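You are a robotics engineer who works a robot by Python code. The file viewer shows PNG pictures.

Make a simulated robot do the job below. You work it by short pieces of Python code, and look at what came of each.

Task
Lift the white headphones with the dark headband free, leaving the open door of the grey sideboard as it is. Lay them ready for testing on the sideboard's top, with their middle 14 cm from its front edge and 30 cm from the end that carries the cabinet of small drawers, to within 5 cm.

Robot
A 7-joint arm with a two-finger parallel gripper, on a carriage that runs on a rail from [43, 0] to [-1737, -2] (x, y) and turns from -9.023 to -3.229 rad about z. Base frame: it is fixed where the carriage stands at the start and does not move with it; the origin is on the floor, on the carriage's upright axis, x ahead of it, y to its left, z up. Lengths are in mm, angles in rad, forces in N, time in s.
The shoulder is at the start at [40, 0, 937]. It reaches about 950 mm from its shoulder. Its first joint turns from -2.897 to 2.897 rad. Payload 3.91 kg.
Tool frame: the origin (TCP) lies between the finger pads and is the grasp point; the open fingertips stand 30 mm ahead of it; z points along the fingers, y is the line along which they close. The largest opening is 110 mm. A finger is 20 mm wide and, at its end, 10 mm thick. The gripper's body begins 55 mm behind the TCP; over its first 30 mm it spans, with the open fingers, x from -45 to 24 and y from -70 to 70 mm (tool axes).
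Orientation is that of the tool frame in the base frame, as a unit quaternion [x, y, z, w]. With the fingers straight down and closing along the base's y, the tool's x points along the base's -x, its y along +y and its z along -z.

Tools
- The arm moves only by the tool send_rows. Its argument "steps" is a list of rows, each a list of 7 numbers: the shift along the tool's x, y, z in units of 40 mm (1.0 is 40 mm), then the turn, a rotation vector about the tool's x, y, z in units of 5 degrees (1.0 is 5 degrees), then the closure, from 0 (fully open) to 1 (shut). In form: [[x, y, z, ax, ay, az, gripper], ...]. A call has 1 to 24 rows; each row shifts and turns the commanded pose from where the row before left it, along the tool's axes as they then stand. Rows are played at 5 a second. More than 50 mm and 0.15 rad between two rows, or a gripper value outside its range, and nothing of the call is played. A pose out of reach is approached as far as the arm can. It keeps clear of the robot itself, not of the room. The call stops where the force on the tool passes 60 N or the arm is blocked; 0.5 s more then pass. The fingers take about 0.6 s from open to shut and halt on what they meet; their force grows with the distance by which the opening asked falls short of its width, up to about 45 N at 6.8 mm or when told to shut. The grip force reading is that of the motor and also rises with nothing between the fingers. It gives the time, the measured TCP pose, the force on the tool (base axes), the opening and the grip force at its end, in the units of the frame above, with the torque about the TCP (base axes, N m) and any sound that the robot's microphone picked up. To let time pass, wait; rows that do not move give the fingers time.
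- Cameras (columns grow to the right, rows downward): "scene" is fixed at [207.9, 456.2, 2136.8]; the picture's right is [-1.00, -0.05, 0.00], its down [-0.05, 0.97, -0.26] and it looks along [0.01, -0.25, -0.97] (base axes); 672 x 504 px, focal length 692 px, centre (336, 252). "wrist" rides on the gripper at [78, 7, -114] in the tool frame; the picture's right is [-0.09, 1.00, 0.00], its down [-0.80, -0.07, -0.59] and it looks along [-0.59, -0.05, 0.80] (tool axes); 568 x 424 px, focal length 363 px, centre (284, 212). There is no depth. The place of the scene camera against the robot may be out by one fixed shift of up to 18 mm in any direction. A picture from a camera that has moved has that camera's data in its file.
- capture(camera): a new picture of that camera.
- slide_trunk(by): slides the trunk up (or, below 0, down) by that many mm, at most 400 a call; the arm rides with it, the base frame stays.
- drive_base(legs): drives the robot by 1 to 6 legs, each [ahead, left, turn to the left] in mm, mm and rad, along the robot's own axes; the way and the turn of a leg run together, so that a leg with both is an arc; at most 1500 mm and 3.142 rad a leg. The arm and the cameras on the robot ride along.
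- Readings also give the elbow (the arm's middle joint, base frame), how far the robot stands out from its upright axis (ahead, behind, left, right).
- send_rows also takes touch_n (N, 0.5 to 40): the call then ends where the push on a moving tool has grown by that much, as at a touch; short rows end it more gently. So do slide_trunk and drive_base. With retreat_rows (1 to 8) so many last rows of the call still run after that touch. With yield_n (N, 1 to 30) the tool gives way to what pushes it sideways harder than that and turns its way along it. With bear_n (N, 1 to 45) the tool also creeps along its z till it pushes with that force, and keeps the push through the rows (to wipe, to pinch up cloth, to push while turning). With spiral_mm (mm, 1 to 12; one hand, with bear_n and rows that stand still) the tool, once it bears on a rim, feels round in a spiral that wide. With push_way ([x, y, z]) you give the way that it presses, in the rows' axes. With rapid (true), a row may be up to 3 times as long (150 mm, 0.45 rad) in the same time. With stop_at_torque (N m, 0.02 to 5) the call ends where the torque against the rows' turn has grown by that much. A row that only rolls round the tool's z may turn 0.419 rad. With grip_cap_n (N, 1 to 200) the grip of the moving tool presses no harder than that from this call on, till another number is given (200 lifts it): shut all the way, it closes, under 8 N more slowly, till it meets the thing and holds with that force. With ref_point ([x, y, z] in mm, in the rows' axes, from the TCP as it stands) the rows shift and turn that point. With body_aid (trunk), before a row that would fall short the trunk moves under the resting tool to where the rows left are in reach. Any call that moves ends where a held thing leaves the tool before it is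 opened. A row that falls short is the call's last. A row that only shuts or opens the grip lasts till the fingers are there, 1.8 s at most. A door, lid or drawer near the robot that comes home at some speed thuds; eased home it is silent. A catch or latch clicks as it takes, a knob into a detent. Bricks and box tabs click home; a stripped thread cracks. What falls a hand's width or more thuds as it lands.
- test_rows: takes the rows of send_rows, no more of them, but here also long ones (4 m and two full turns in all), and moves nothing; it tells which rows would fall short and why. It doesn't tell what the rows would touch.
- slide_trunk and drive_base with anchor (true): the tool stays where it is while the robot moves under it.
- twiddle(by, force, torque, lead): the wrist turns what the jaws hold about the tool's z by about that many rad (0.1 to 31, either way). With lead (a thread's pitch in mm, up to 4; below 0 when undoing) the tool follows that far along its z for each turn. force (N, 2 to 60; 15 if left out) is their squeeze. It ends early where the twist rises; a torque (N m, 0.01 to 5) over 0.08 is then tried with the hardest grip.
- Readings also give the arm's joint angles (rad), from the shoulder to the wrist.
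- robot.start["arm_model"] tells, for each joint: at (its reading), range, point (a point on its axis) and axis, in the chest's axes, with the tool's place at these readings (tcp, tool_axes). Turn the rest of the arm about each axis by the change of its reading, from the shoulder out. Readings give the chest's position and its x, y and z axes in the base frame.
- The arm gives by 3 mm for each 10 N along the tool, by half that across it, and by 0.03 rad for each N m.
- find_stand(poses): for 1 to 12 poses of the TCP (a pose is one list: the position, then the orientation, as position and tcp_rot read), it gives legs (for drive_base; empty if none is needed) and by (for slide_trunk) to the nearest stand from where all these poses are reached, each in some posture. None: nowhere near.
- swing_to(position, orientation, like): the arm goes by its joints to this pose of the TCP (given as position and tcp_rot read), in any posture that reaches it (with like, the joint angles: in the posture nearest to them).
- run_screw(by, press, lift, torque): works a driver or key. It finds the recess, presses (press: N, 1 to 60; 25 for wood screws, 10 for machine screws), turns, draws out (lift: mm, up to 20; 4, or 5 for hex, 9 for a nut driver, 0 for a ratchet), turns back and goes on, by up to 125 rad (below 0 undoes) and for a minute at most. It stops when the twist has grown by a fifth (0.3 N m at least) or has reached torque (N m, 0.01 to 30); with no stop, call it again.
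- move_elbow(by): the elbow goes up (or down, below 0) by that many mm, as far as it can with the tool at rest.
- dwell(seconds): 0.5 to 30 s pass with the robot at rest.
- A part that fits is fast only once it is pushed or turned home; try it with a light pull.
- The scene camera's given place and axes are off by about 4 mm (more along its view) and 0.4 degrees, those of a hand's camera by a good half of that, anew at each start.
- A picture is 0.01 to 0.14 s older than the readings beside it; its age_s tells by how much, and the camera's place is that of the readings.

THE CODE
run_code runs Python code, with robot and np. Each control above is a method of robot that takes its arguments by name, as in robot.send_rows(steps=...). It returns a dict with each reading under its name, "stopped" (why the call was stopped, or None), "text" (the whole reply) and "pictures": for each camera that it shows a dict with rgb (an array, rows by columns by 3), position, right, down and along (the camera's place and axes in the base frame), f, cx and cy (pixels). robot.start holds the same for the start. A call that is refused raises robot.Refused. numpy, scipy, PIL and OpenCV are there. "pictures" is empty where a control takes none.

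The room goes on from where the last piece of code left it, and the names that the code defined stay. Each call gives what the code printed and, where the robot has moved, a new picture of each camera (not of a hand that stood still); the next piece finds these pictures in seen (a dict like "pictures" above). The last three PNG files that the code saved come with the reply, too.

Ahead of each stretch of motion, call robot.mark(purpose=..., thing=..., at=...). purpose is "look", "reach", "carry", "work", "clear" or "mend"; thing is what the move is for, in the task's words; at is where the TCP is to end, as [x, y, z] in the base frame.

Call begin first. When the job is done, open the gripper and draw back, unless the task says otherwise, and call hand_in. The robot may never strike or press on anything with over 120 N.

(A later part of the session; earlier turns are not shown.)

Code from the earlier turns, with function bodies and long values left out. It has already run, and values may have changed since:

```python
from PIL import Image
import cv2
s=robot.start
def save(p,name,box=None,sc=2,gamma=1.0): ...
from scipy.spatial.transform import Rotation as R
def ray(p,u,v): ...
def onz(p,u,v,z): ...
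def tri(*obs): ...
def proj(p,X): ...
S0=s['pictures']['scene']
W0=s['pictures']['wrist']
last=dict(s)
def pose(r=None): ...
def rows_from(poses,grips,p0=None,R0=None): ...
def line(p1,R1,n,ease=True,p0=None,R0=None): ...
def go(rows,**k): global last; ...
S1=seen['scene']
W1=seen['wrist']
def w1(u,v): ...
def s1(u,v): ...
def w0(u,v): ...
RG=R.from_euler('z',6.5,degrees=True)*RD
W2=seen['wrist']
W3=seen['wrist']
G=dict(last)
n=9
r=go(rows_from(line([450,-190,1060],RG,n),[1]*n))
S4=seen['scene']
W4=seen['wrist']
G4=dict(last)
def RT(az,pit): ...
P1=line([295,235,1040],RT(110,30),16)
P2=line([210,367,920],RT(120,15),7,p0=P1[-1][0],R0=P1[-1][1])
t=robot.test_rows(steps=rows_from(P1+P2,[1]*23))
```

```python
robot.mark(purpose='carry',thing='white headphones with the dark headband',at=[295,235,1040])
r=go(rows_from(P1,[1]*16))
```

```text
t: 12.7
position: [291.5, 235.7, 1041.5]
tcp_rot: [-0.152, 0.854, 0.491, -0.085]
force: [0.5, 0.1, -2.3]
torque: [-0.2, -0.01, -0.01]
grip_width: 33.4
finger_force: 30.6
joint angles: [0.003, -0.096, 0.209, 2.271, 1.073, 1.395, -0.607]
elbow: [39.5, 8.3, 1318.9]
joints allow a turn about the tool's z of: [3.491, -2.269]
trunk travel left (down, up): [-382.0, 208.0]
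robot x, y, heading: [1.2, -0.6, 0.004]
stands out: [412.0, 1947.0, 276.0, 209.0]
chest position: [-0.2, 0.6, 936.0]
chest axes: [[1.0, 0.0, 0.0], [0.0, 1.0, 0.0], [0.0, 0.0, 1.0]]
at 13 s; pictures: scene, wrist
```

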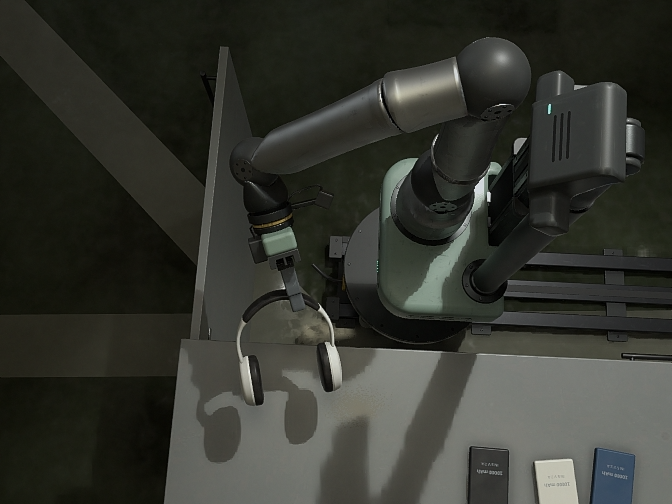

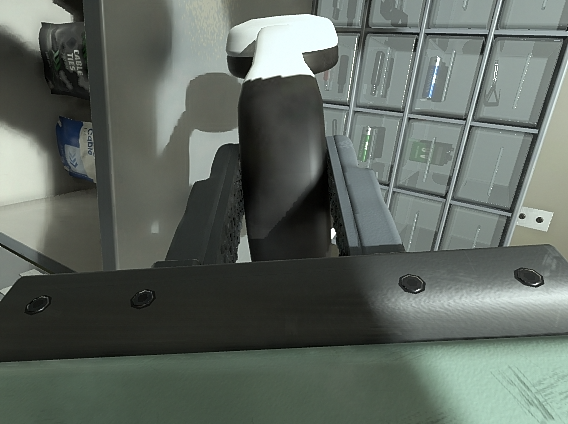

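```python
S5=seen['scene'];W5=seen['wrist'];G5=dict(last)
Image.fromarray((255*(W5['rgb']/255.)**0.9).astype(np.uint8)).resize((568*2,424*2),Image.BICUBIC).save('a.png')
save(S5,'b.png',box=(210,190,370,420),sc=5,gamma=0.55)
def onplane(p,u,v,P,n):
    o,d=ray(p,u,v);n=np.array(n,float);return o+d*((np.array(P)-o)@n)/(d@n)
p,Rr=pose()
for q in ([10,27,30],[-10,27,30],[24,70,-55],[-24,70,-55],[78,7,-114]):
    print(q,(proj(S5,p+Rr.apply(q))-[210,190])*5)
print({k:v for k,v in W5.items() if k!='rgb'})
```

```text
[10, 27, 30] [468.099 606.072]
[-10, 27, 30] [407.636 624.515]
[24, 70, -55] [452.596 382.634]
[-24, 70, -55] [298.177 428.891]
[78, 7, -114] [546.566 106.496]
{'position': array([ 250.6,  119.5, 1104.2]), 'right': array([-0.095,  0.5  ,  0.861]), 'down': array([ 0.94 , -0.241,  0.244]), 'along': array([ 0.329,  0.832, -0.447]), 'f': 363.4, 'cx': 284.0, 'cy': 212.0, 'age_s': 0.03}
at 13 s; pictures: a.png, b.png
```

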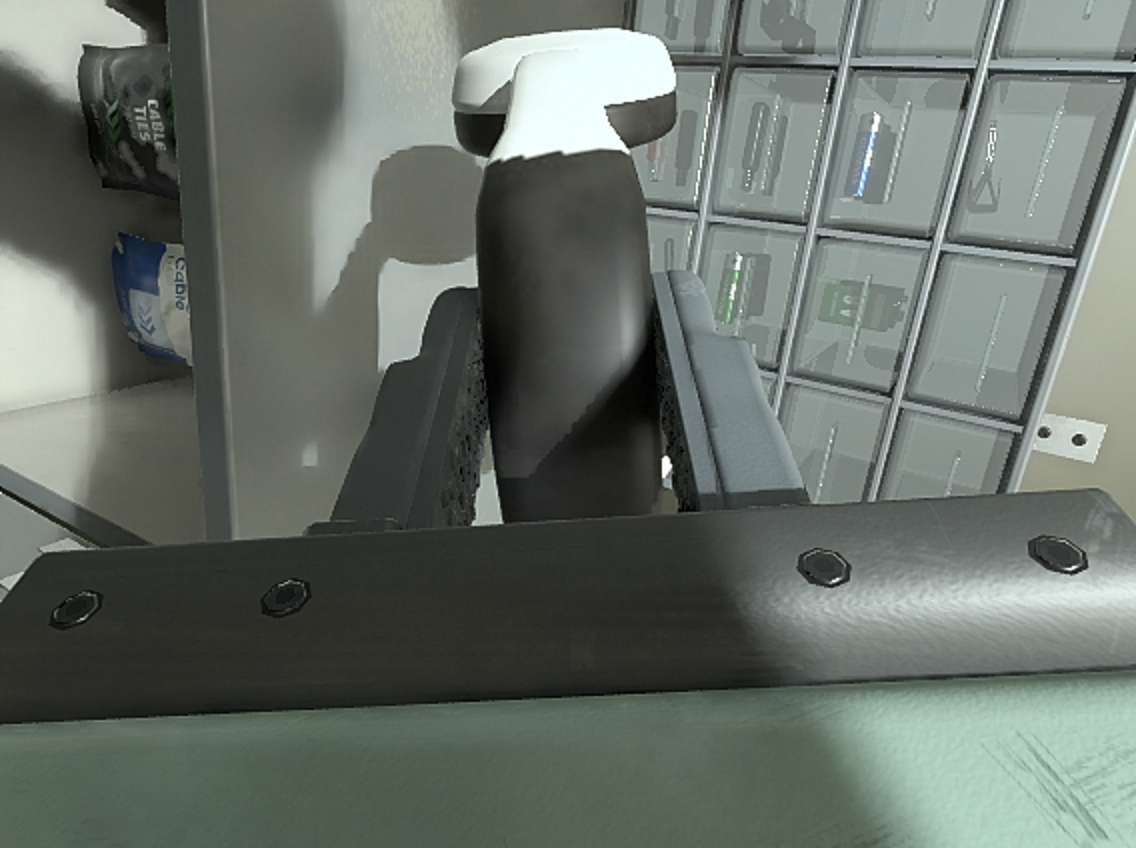

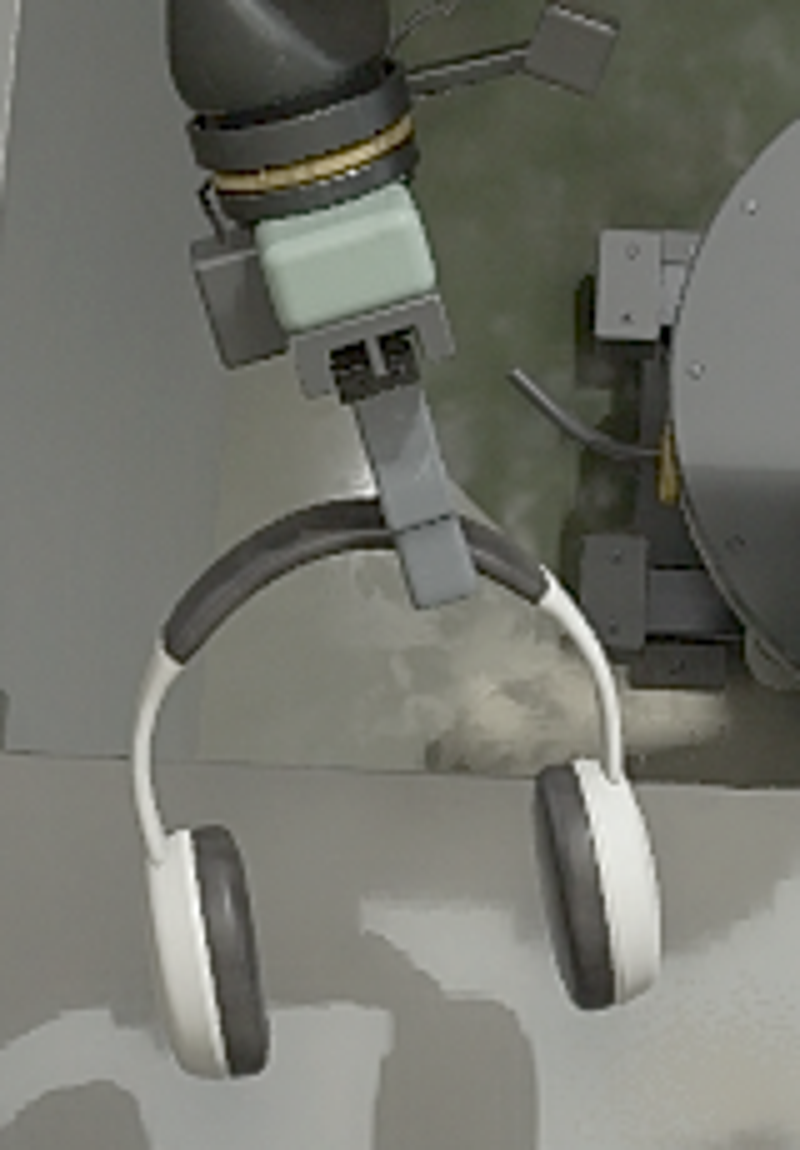

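```python
from scipy.optimize import least_squares
def s5(u,v): return (210+u/5,190+v/5)
def s4(u,v): return (140+u/7,v/7)
p4,R4=pose(G4);p5,R5=pose(G5)
obs=[(p5+R5.apply([10,27,29]),s5(474,592)),(p5+R5.apply([-10,27,29]),s5(418,610)),
     (np.array([470,-309.8,828]),s1(482,188)),(np.array([487.7,-310.3,828]),s1(421,184)),
     (p4+R4.apply([0,27,29]),s4(548,418)),(np.array([452.1,-192.9,885.4])+RG.apply([0,41,29]),s1(505,630))]
def sh(S,d):
    q=dict(S);q['position']=S['position']+d;return q
f=least_squares(lambda d:np.concatenate([proj(sh(S5,d),X)-np.array(uv) for X,uv in obs]+[d*0.02]),np.zeros(3))
D=f.x;print(D,f.fun)
C5=sh(S5,D)
for z in (840,850,860,870):
    print(z,'scene',[onz(C5,*q,z) for q in [(181.2,339),(671,363),(164,503)]],'wrist front edge',[onz(W5,*q,z) for q in [(102,0),(118,267)]],'cab',[onz(W5,*q,z) for q in [(312,2),(311,12)]])
for n,q in dict(apex=(330,500),cupLtop=(195,828),cupLbot=(225,1078),cupRtop=(572,760),cupRbot=(612,1008),cupLc=(207,953),cupRc=(598,884),Lout=(152,960),Rout=(655,870),bandin=(440,558)).items():
    X=onplane(C5,*s5(*q),p5,R5.apply([0,1,0]));print(n,R5.inv().apply(X-p5))
for q in [(226.5,53),(338,45)]:
    X=onplane(W5,*q,p5+R5.apply([34,0,0]),R5.apply([1,0,0]));print('near cup',R5.inv().apply(X-p5))
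pg,Rg=pose(G)
for q in [(899,430),(642,485)]:
    print('far cup',Rg.inv().apply(onz(W1,*w1(*q),700)-pg))
print('power bank',onz(C5,469,447,860))
```

```text
[  4.288  -1.258 -30.   ] [ 0.489 -0.179 -0.736  0.007  0.906  0.225  1.127  0.209 -1.287 -0.959
 -0.157  0.903  0.086 -0.025 -0.6  ]
840 scene [array([503.678, 299.577, 840.   ]), array([-389.069,  299.539,  840.   ]), array([503.325, 583.438, 840.   ])] wrist front edge [array([206.134, 306.556, 840.   ]), array([419.858, 306.156, 840.   ])] cab [array([138.303, 631.358, 840.   ]), array([150.713, 631.563, 840.   ])]
850 scene [array([501.377, 300.804, 850.   ]), array([-384.323,  300.766,  850.   ]), array([501.027, 582.424, 850.   ])] wrist front edge [array([207.817, 299.476, 850.   ]), array([413.452, 299.091, 850.   ])] cab [array([142.554, 611.984, 850.   ]), array([154.494, 612.181, 850.   ])]
860 scene [array([499.076, 302.03 , 860.   ]), array([-379.577,  301.992,  860.   ]), array([498.728, 581.41 , 860.   ])] wrist front edge [array([209.5  , 292.396, 860.   ]), array([407.045, 292.026, 860.   ])] cab [array([146.804, 592.61 , 860.   ]), array([158.275, 592.8  , 860.   ])]
870 scene [array([496.775, 303.257, 870.   ]), array([-374.83 ,  303.219,  870.   ]), array([496.43 , 580.395, 870.   ])] wrist front edge [array([211.183, 285.316, 870.   ]), array([400.639, 284.961, 870.   ])] cab [array([151.054, 573.236, 870.   ]), array([162.055, 573.418, 870.   ])]
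apex [-25.462   0.     -4.403]
cupLtop [-96.789  -0.     87.587]
cupLbot [-112.583    0.     174.123]
cupRtop [ 24.53    0.    103.565]
cupRbot [ 14.396   0.    191.961]
cupLc [-105.514   -0.     130.104]
cupRc [ 21.393  -0.    147.937]
Lout [-122.822   -0.     126.733]
Rout [ 40.534   0.    149.236]
bandin [ 2.304  0.    24.533]
near cup [ 34.    -27.925  91.216]
near cup [34.    30.397 86.235]
far cup [-110.269   40.282  135.377]
far cup [-111.444  -36.336  135.507]
power bank [-19.081 464.309 860.   ]
at 13 s; pictures: none, as the robot has not moved
```

```python
HY=R.from_euler('y',-8,degrees=True)      # headphones' axes in the tool frame
def RH(az,pit): return RT(az,pit)*HY.inv()
RP=RH(112,13)
mid_t=np.array([-37,0,95.])
tgt=np.array([200,441.])+6*np.array([np.cos(np.radians(112)),np.sin(np.radians(112))])
xy=tgt-RP.apply(mid_t)[:2]
print(xy,RP.as_matrix())
for q in ([-105,0,130],[21,0,148],[-45,-70,-55],[24,-70,-55],[10,-27,30]): print(q,RP.apply(q))
robot.mark(purpose='carry',thing='white headphones with the dark headband',at=[float(xy[0]),float(xy[1]),921])
n=9
rows=rows_from(line([*xy,945],RP,n),[1]*n)
print(robot.test_rows(steps=rows)['text'])
r=go(rows)
```

```text
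[212.257 348.149] [[-0.867 -0.084 -0.49 ]
 [-0.497  0.209  0.842]
 [ 0.031  0.974 -0.223]]
[-105, 0, 130] [ 27.309 161.677 -32.246]
[21, 0, 148] [-90.807 114.258 -32.311]
[-45, -70, -55] [ 71.907 -38.586 -57.363]
[24, -70, -55] [ 12.059 -72.858 -55.203]
[10, -27, 30] [-21.113  14.676 -32.678]
every row is in reach
t: 15.0
position: [210.8, 349.4, 945.7]
tcp_rot: [-0.193, 0.757, 0.6, -0.173]
force: [-0.3, -0.3, -1.7]
torque: [-0.27, -0.06, -0.01]
grip_width: 33.4
finger_force: 31.1
joint angles: [-0.204, 0.267, 0.4, 2.429, 1.477, 1.255, -1.056]
elbow: [169.6, 38.3, 1293.1]
joints allow a turn about the tool's z of: [4.014, -1.92]
trunk travel left (down, up): [-382.0, 208.0]
robot x, y, heading: [1.2, -0.6, 0.004]
stands out: [379.0, 1947.0, 384.0, 209.0]
chest position: [-0.2, 0.7, 936.0]
chest axes: [[1.0, 0.0, 0.0], [0.0, 1.0, -0.0001], [0.0, 0.0001, 1.0]]
at 15 s; pictures: scene, wrist
```

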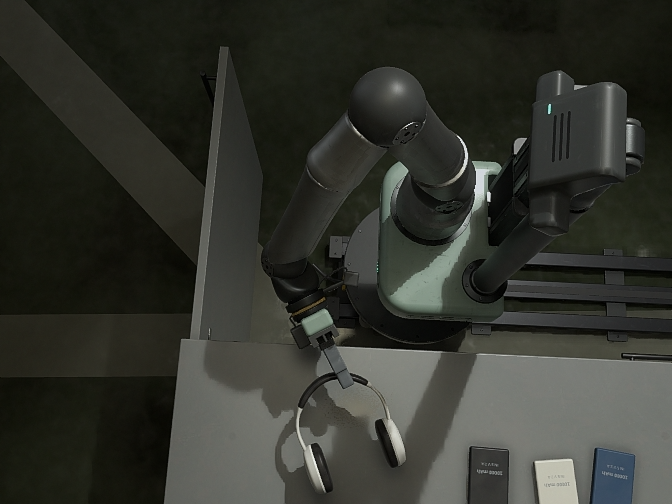

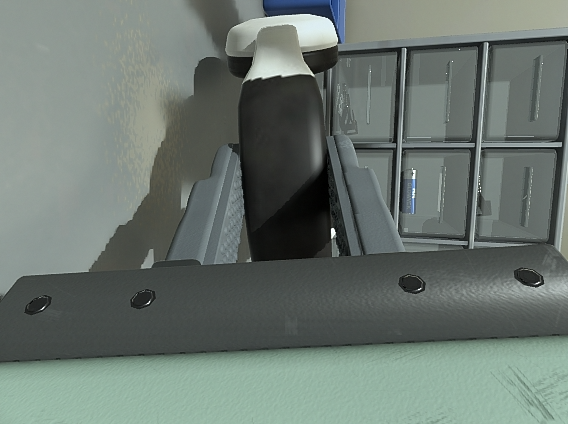

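```python
S6=seen['scene'];W6=seen['wrist'];G6=dict(last)
p,Rr=pose()
zs=[939,933,929,926,924,922,920,918,916,914]
r=go(rows_from([(np.array([p[0],p[1],z]),Rr) for z in zs],[1]*len(zs)),touch_n=1.5)
```

```text
t: 17.5
position: [213.1, 348.4, 918.8]
tcp_rot: [-0.191, 0.755, 0.603, -0.173]
force: [-0.3, -0.5, -1.0]
torque: [-0.07, 0.01, -0.03]
grip_width: 33.4
finger_force: 30.8
joint angles: [-0.211, 0.354, 0.393, 2.438, 1.489, 1.227, -1.15]
elbow: [197.7, 48.9, 1281.4]
joints allow a turn about the tool's z of: [4.014, -1.745]
trunk travel left (down, up): [-382.0, 208.0]
robot x, y, heading: [1.2, -0.6, 0.004]
stands out: [379.0, 1947.0, 384.0, 209.0]
chest position: [-0.2, 0.6, 936.0]
chest axes: [[1.0, 0.0, 0.0], [0.0, 1.0, 0.0], [0.0, 0.0, 1.0]]
stopped in row 9: the force on the tool changed by as much as was asked; the commanded pose now lies on the row's line, as far along as the tool got
at 17 s; pictures: scene, wrist
```

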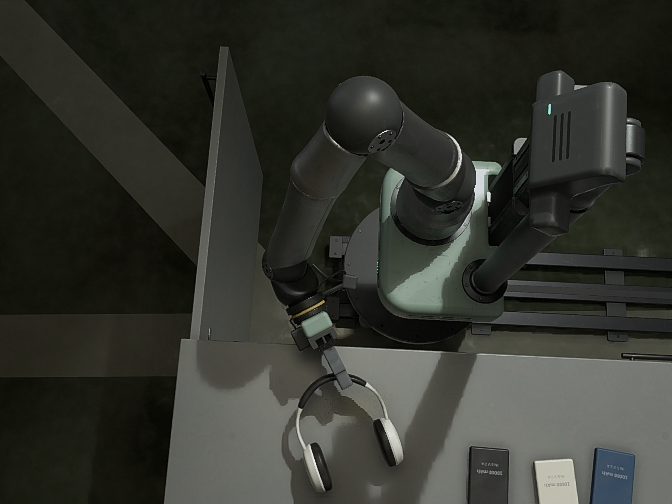

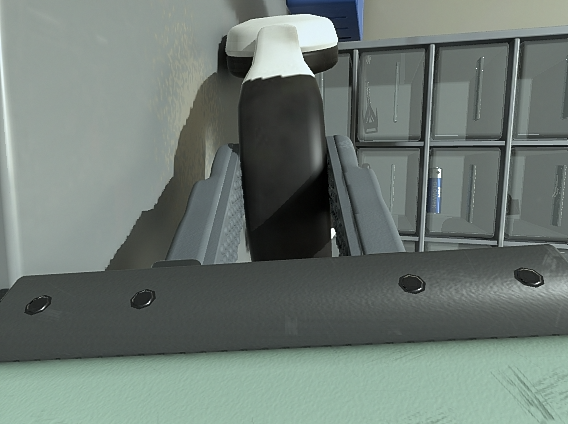

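```python
S7=seen['scene'];W7=seen['wrist'];G7=dict(last)
save(W7,'a.png',box=(0,0,284,300),sc=3,gamma=1)
for z in (844,847,850,853):
    print(z,[onz(W7,*q,z) for q in [(1,40),(21,270)]],[onz(W5,*q,z) for q in [(102,0),(118,267)]])
p,Rr=pose()
for w in (80,90,95,100):
    print(w,[ (p+Rr.apply(q))[2].round(1) for q in ([-10,-w/2-11.5,30],[-10,-w/2-17.5,10],[0,-w/2-1.5,30],[-45,-70,-55])])
# finger outline from the start picture
p0,R0=pose(s)
for q in [(303,301),(275,302),(255,312),(222,365),(185,378),(60,538),(838,259),(865,255),(893,268),(935,318),(972,322),(1125,485)]:
    X=onplane(W0,q[0]/2,q[1]/2,p0+R0.apply([10,0,0]),R0.apply([1,0,0]));print(q,R0.inv().apply(X-p0))
```

```text
844 [array([164.004, 302.983, 844.   ]), array([233.511, 303.134, 844.   ])] [array([206.808, 303.724, 844.   ]), array([417.296, 303.33 , 844.   ])]
847 [array([165.015, 300.53 , 847.   ]), array([232.595, 300.677, 847.   ])] [array([207.312, 301.6  , 847.   ]), array([415.374, 301.211, 847.   ])]
850 [array([166.027, 298.077, 850.   ]), array([231.68 , 298.219, 850.   ])] [array([207.817, 299.476, 850.   ]), array([413.452, 299.091, 850.   ])]
853 [array([167.039, 295.623, 853.   ]), array([230.765, 295.762, 853.   ])] [array([208.322, 297.352, 853.   ]), array([411.53 , 296.972, 853.   ])]
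80 [np.float64(861.8), np.float64(860.2), np.float64(871.9), np.float64(860.8)]
90 [np.float64(856.9), np.float64(855.3), np.float64(867.0), np.float64(860.8)]
95 [np.float64(854.5), np.float64(852.9), np.float64(864.6), np.float64(860.8)]
100 [np.float64(852.0), np.float64(850.4), np.float64(862.1), np.float64(860.8)]
(303, 301) [ 10.    -56.087  28.937]
(275, 302) [ 10.    -62.582  29.59 ]
(255, 312) [ 10.    -65.61   25.432]
(222, 365) [ 10.    -64.322   3.694]
(185, 378) [ 10.    -69.959  -0.106]
(60, 538) [ 10.    -69.937 -41.693]
(838, 259) [10.    58.649 28.083]
(865, 255) [10.    64.466 28.945]
(893, 268) [10.    67.725 21.855]
(935, 318) [10.    67.652  0.77 ]
(972, 322) [10.    73.048 -1.587]
(1125, 485) [ 10.     73.302 -44.709]
at 17 s; pictures: a.png
```

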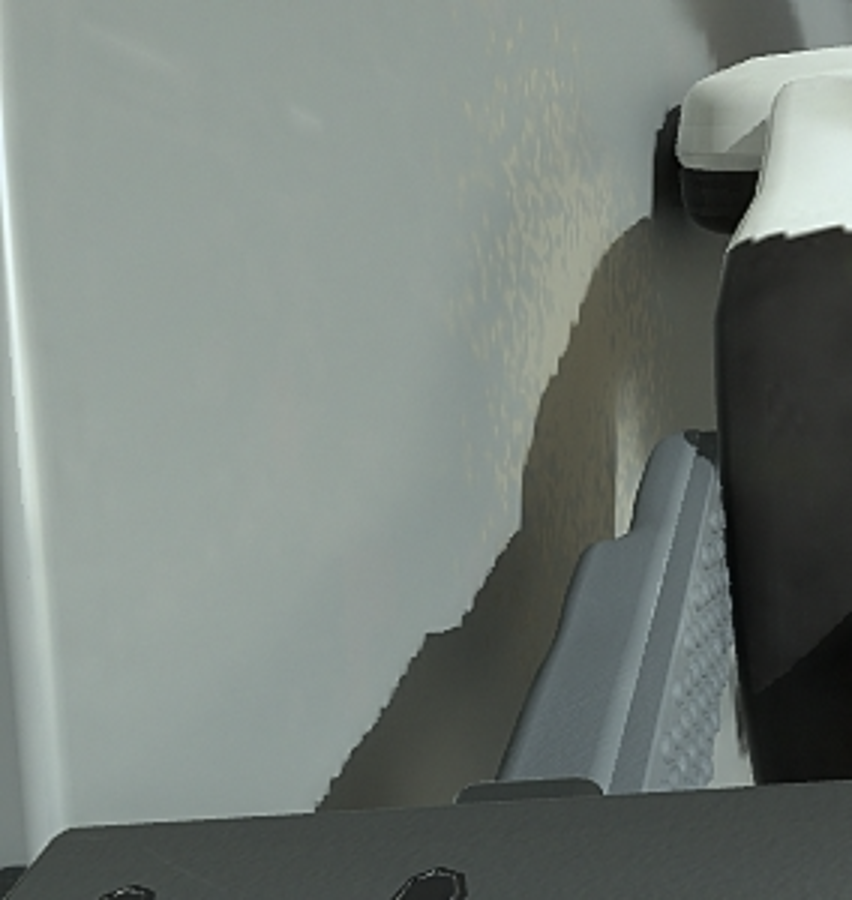

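```python
p,Rr=pose()
robot.mark(purpose='carry',thing='white headphones with the dark headband',at=[float(a) for a in p])
r=go([[0,0,0,0,0,0,float(g)] for g in np.linspace(0.66,0.12,9)])
```

```text
t: 19.4
position: [213.2, 348.2, 919.2]
tcp_rot: [-0.192, 0.756, 0.601, -0.174]
force: [-0.3, 0.2, -1.3]
mean force: [0.08, 0.03, -0.11]
torque: [0.03, 0.01, 0.0]
grip_width: 96.9
finger_force: 0.2
joint angles: [-0.211, 0.353, 0.393, 2.438, 1.487, 1.227, -1.147]
elbow: [195.0, 47.3, 1283.4]
joints allow a turn about the tool's z of: [4.014, -1.745]
trunk travel left (down, up): [-382.0, 208.0]
robot x, y, heading: [1.2, -0.6, 0.004]
stands out: [379.0, 1947.0, 390.0, 209.0]
chest position: [-0.2, 0.6, 936.0]
chest axes: [[1.0, 0.0, 0.0], [0.0, 1.0, 0.0], [0.0, 0.0, 1.0]]
at 19 s; pictures: scene, wrist
```

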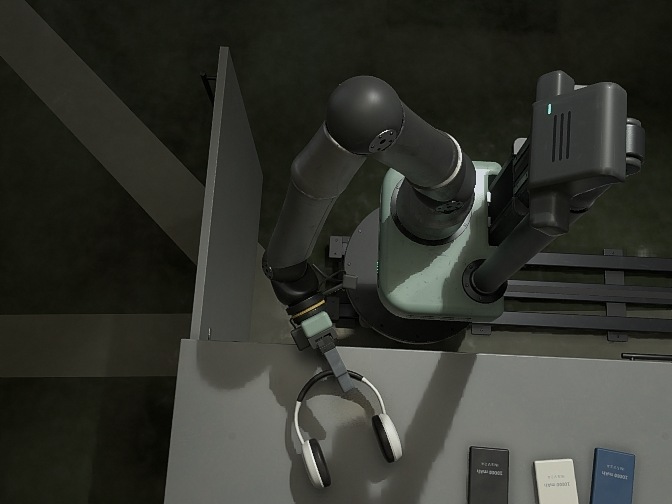

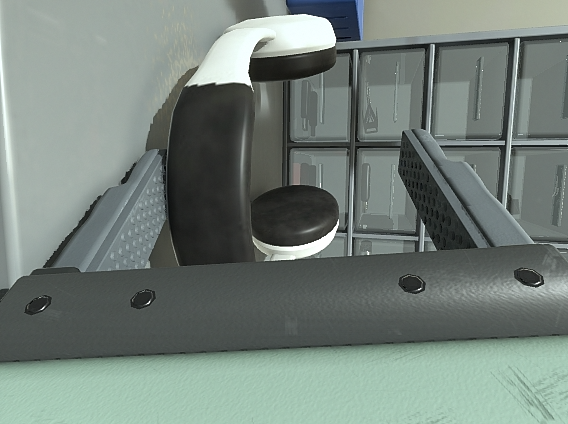

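```python
p,Rr=pose()
d=Rr.apply([0,0,1]);d[2]=0;d/=np.linalg.norm(d)
ss=[4,10,16,22,28,35,44,55,65]
robot.mark(purpose='clear',thing='white headphones with the dark headband',at=[float(a) for a in p-d*65])
r=go(rows_from([(p-d*a,Rr) for a in ss],[0.12]*len(ss)))
```

```text
t: 21.6
position: [242.8, 292.4, 919.1]
tcp_rot: [-0.192, 0.756, 0.602, -0.172]
force: [0.1, 0.5, -1.3]
torque: [-0.01, -0.02, -0.02]
grip_width: 96.8
finger_force: 0.0
joint angles: [-0.093, 0.351, 0.304, 2.433, 1.311, 1.33, -1.143]
elbow: [201.5, 26.6, 1282.1]
joints allow a turn about the tool's z of: [4.189, -1.92]
trunk travel left (down, up): [-382.0, 208.0]
robot x, y, heading: [1.2, -0.6, 0.004]
stands out: [410.0, 1947.0, 333.0, 209.0]
chest position: [-0.2, 0.6, 936.0]
chest axes: [[1.0, 0.0, 0.0], [0.0, 1.0, 0.0], [0.0, 0.0, 1.0]]
at 22 s; pictures: scene, wrist
```

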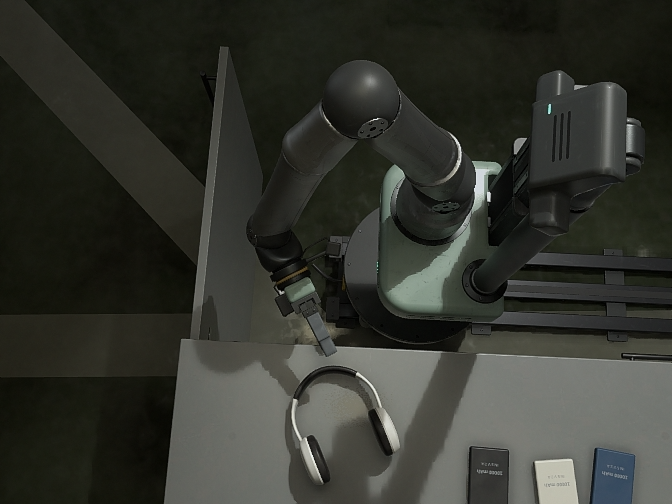

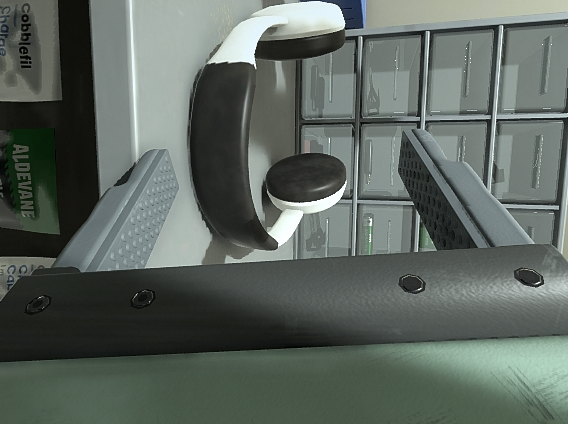

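```python
S8=seen['scene'];W8=seen['wrist']
for DD in (D,D*0.5,D*0):
    C=sh(S8,DD)
    cor=onz(C,181.2,339,848)
    apex=onz(C,323,367,882);bl=onz(C,322,485,888);br=onz(C,392,455,888)
    cl=onz(C,315,460,884);cr=onz(C,385,432,884)
    m=(apex+(bl+br)/2)/2; com=0.3*(apex*0.7+0.3*(cl+cr)/2)+0.7*(cl+cr)/2
    print('box middle: from end %.0f, from front %.0f'%(cor[0]-m[0],m[1]-cor[1]),' weight middle: %.0f %.0f'%(cor[0]-com[0],com[1]-cor[1]))
C=sh(S8,D);cor=onz(C,181.2,339,848)
im=np.array(Image.fromarray((255*(S8['rgb']/255.)**0.6).astype(np.uint8)).resize((1344,1008),Image.BICUBIC))
q=proj(C,[cor[0]-300,cor[1]+140,880])*2
cv2.circle(im,tuple(int(a) for a in q),4,(255,0,0),-1);cv2.circle(im,tuple(int(a) for a in q),58,(255,0,0),1)
Image.fromarray(im).save('a.png')
```

```text
box middle: from end 295, from front 125  weight middle: 303 144
box middle: from end 298, from front 127  weight middle: 307 146
box middle: from end 302, from front 128  weight middle: 311 148
at 22 s; pictures: a.png
```

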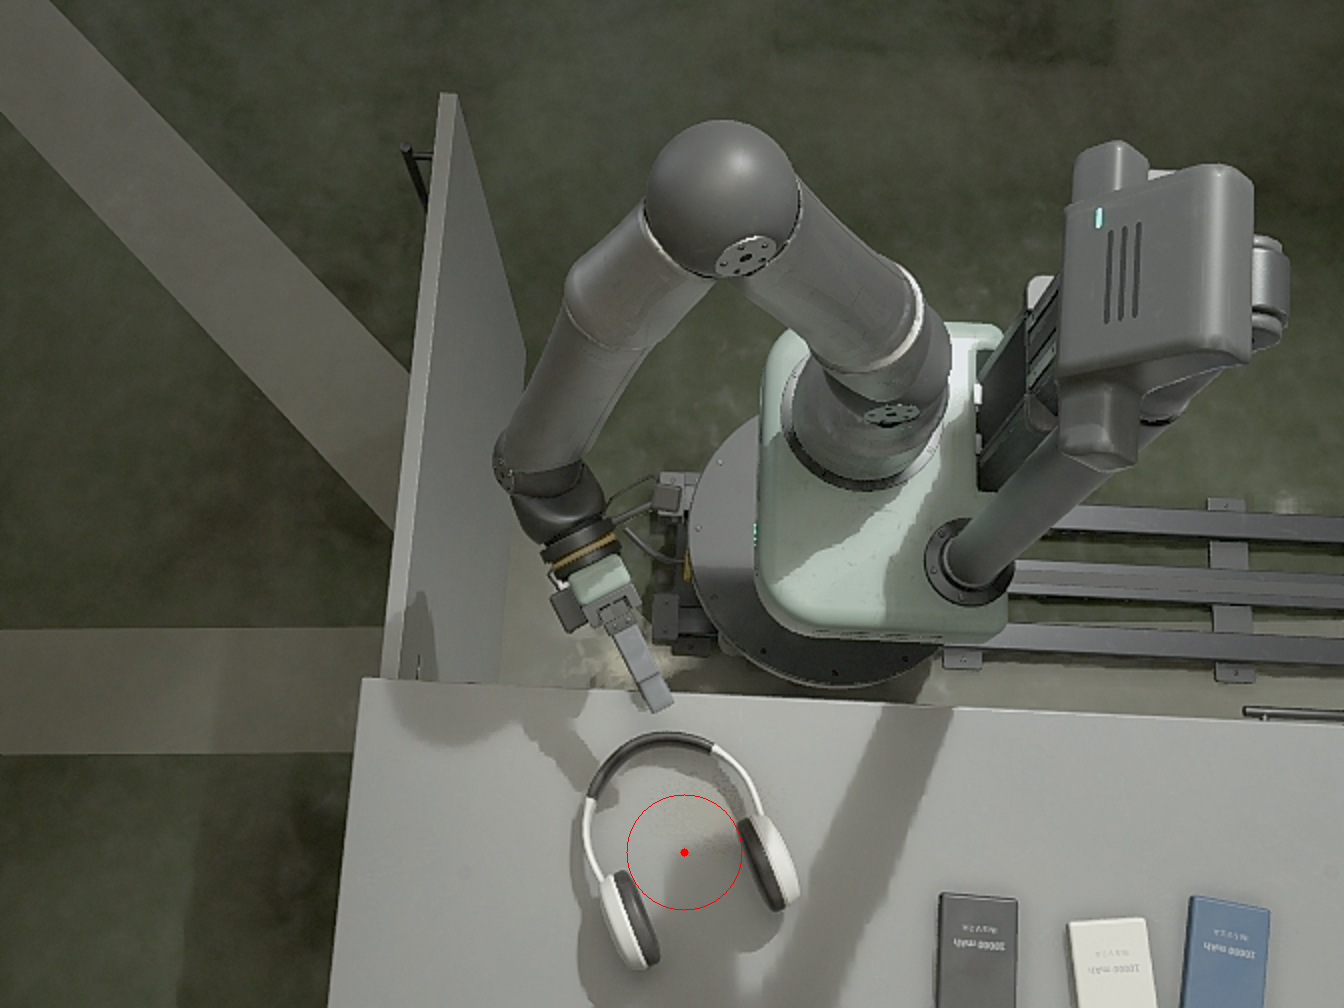

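```python
p,Rr=pose()
e=np.array([275,235,1030.])
robot.mark(purpose='clear',thing='white headphones with the dark headband',at=e.tolist())
r=go(rows_from(line(e,Rr,5),[0.12,0.08,0.04,0,0]))
a=robot.capture(camera='scene')['pictures']['scene']
def shift(A,B,box):
    f=lambda P:cv2.cvtColor(P['rgb'][box[1]:box[3],box[0]:box[2]],cv2.COLOR_RGB2GRAY).astype(np.float32)
    return np.round(cv2.phaseCorrelate(f(A),f(B))[0],2)
print('door end',shift(S1,a,(217,38,241,70)),'power banks',shift(S0,a,(460,440,650,504)),'headphones',shift(S8,a,(285,360,410,495)))
```

```text
t: 23.1
position: [278.2, 232.8, 1028.8]
tcp_rot: [-0.191, 0.757, 0.6, -0.172]
force: [-0.3, -0.2, 1.3]
torque: [-0.01, 0.05, 0.02]
grip_width: 110.0
finger_force: 0.1
joint angles: [0.04, 0.091, 0.223, 2.306, 1.154, 1.621, -0.836]
elbow: [111.4, 5.1, 1311.9]
joints allow a turn about the tool's z of: [3.84, -2.094]
trunk travel left (down, up): [-382.0, 208.0]
robot x, y, heading: [1.2, -0.6, 0.004]
stands out: [446.0, 1947.0, 276.0, 209.0]
chest position: [-0.1, 0.6, 936.0]
chest axes: [[1.0, 0.0, -0.0001], [0.0, 1.0, 0.0], [0.0001, 0.0, 1.0]]
door end [-0.04  0.16] power banks [-0.02 -0.02] headphones [0.52 0.51]
at 23 s; pictures: scene, wrist
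```

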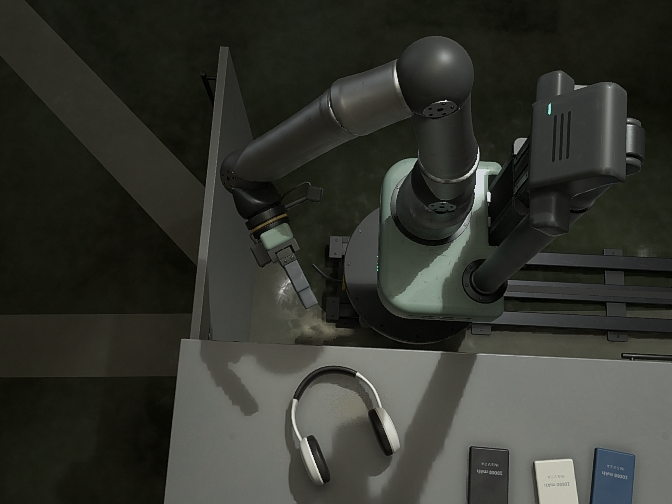

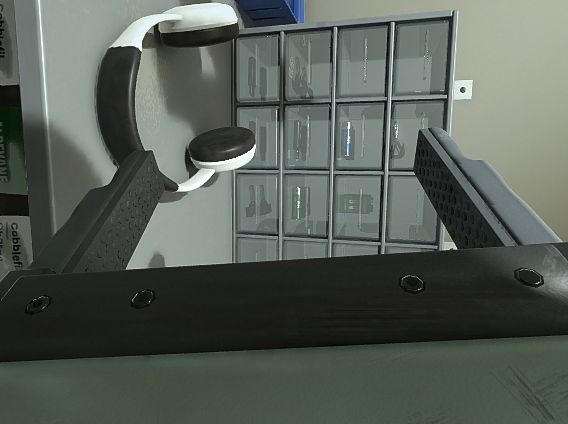

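Request:
hand_in()

```text
Handed in.
```

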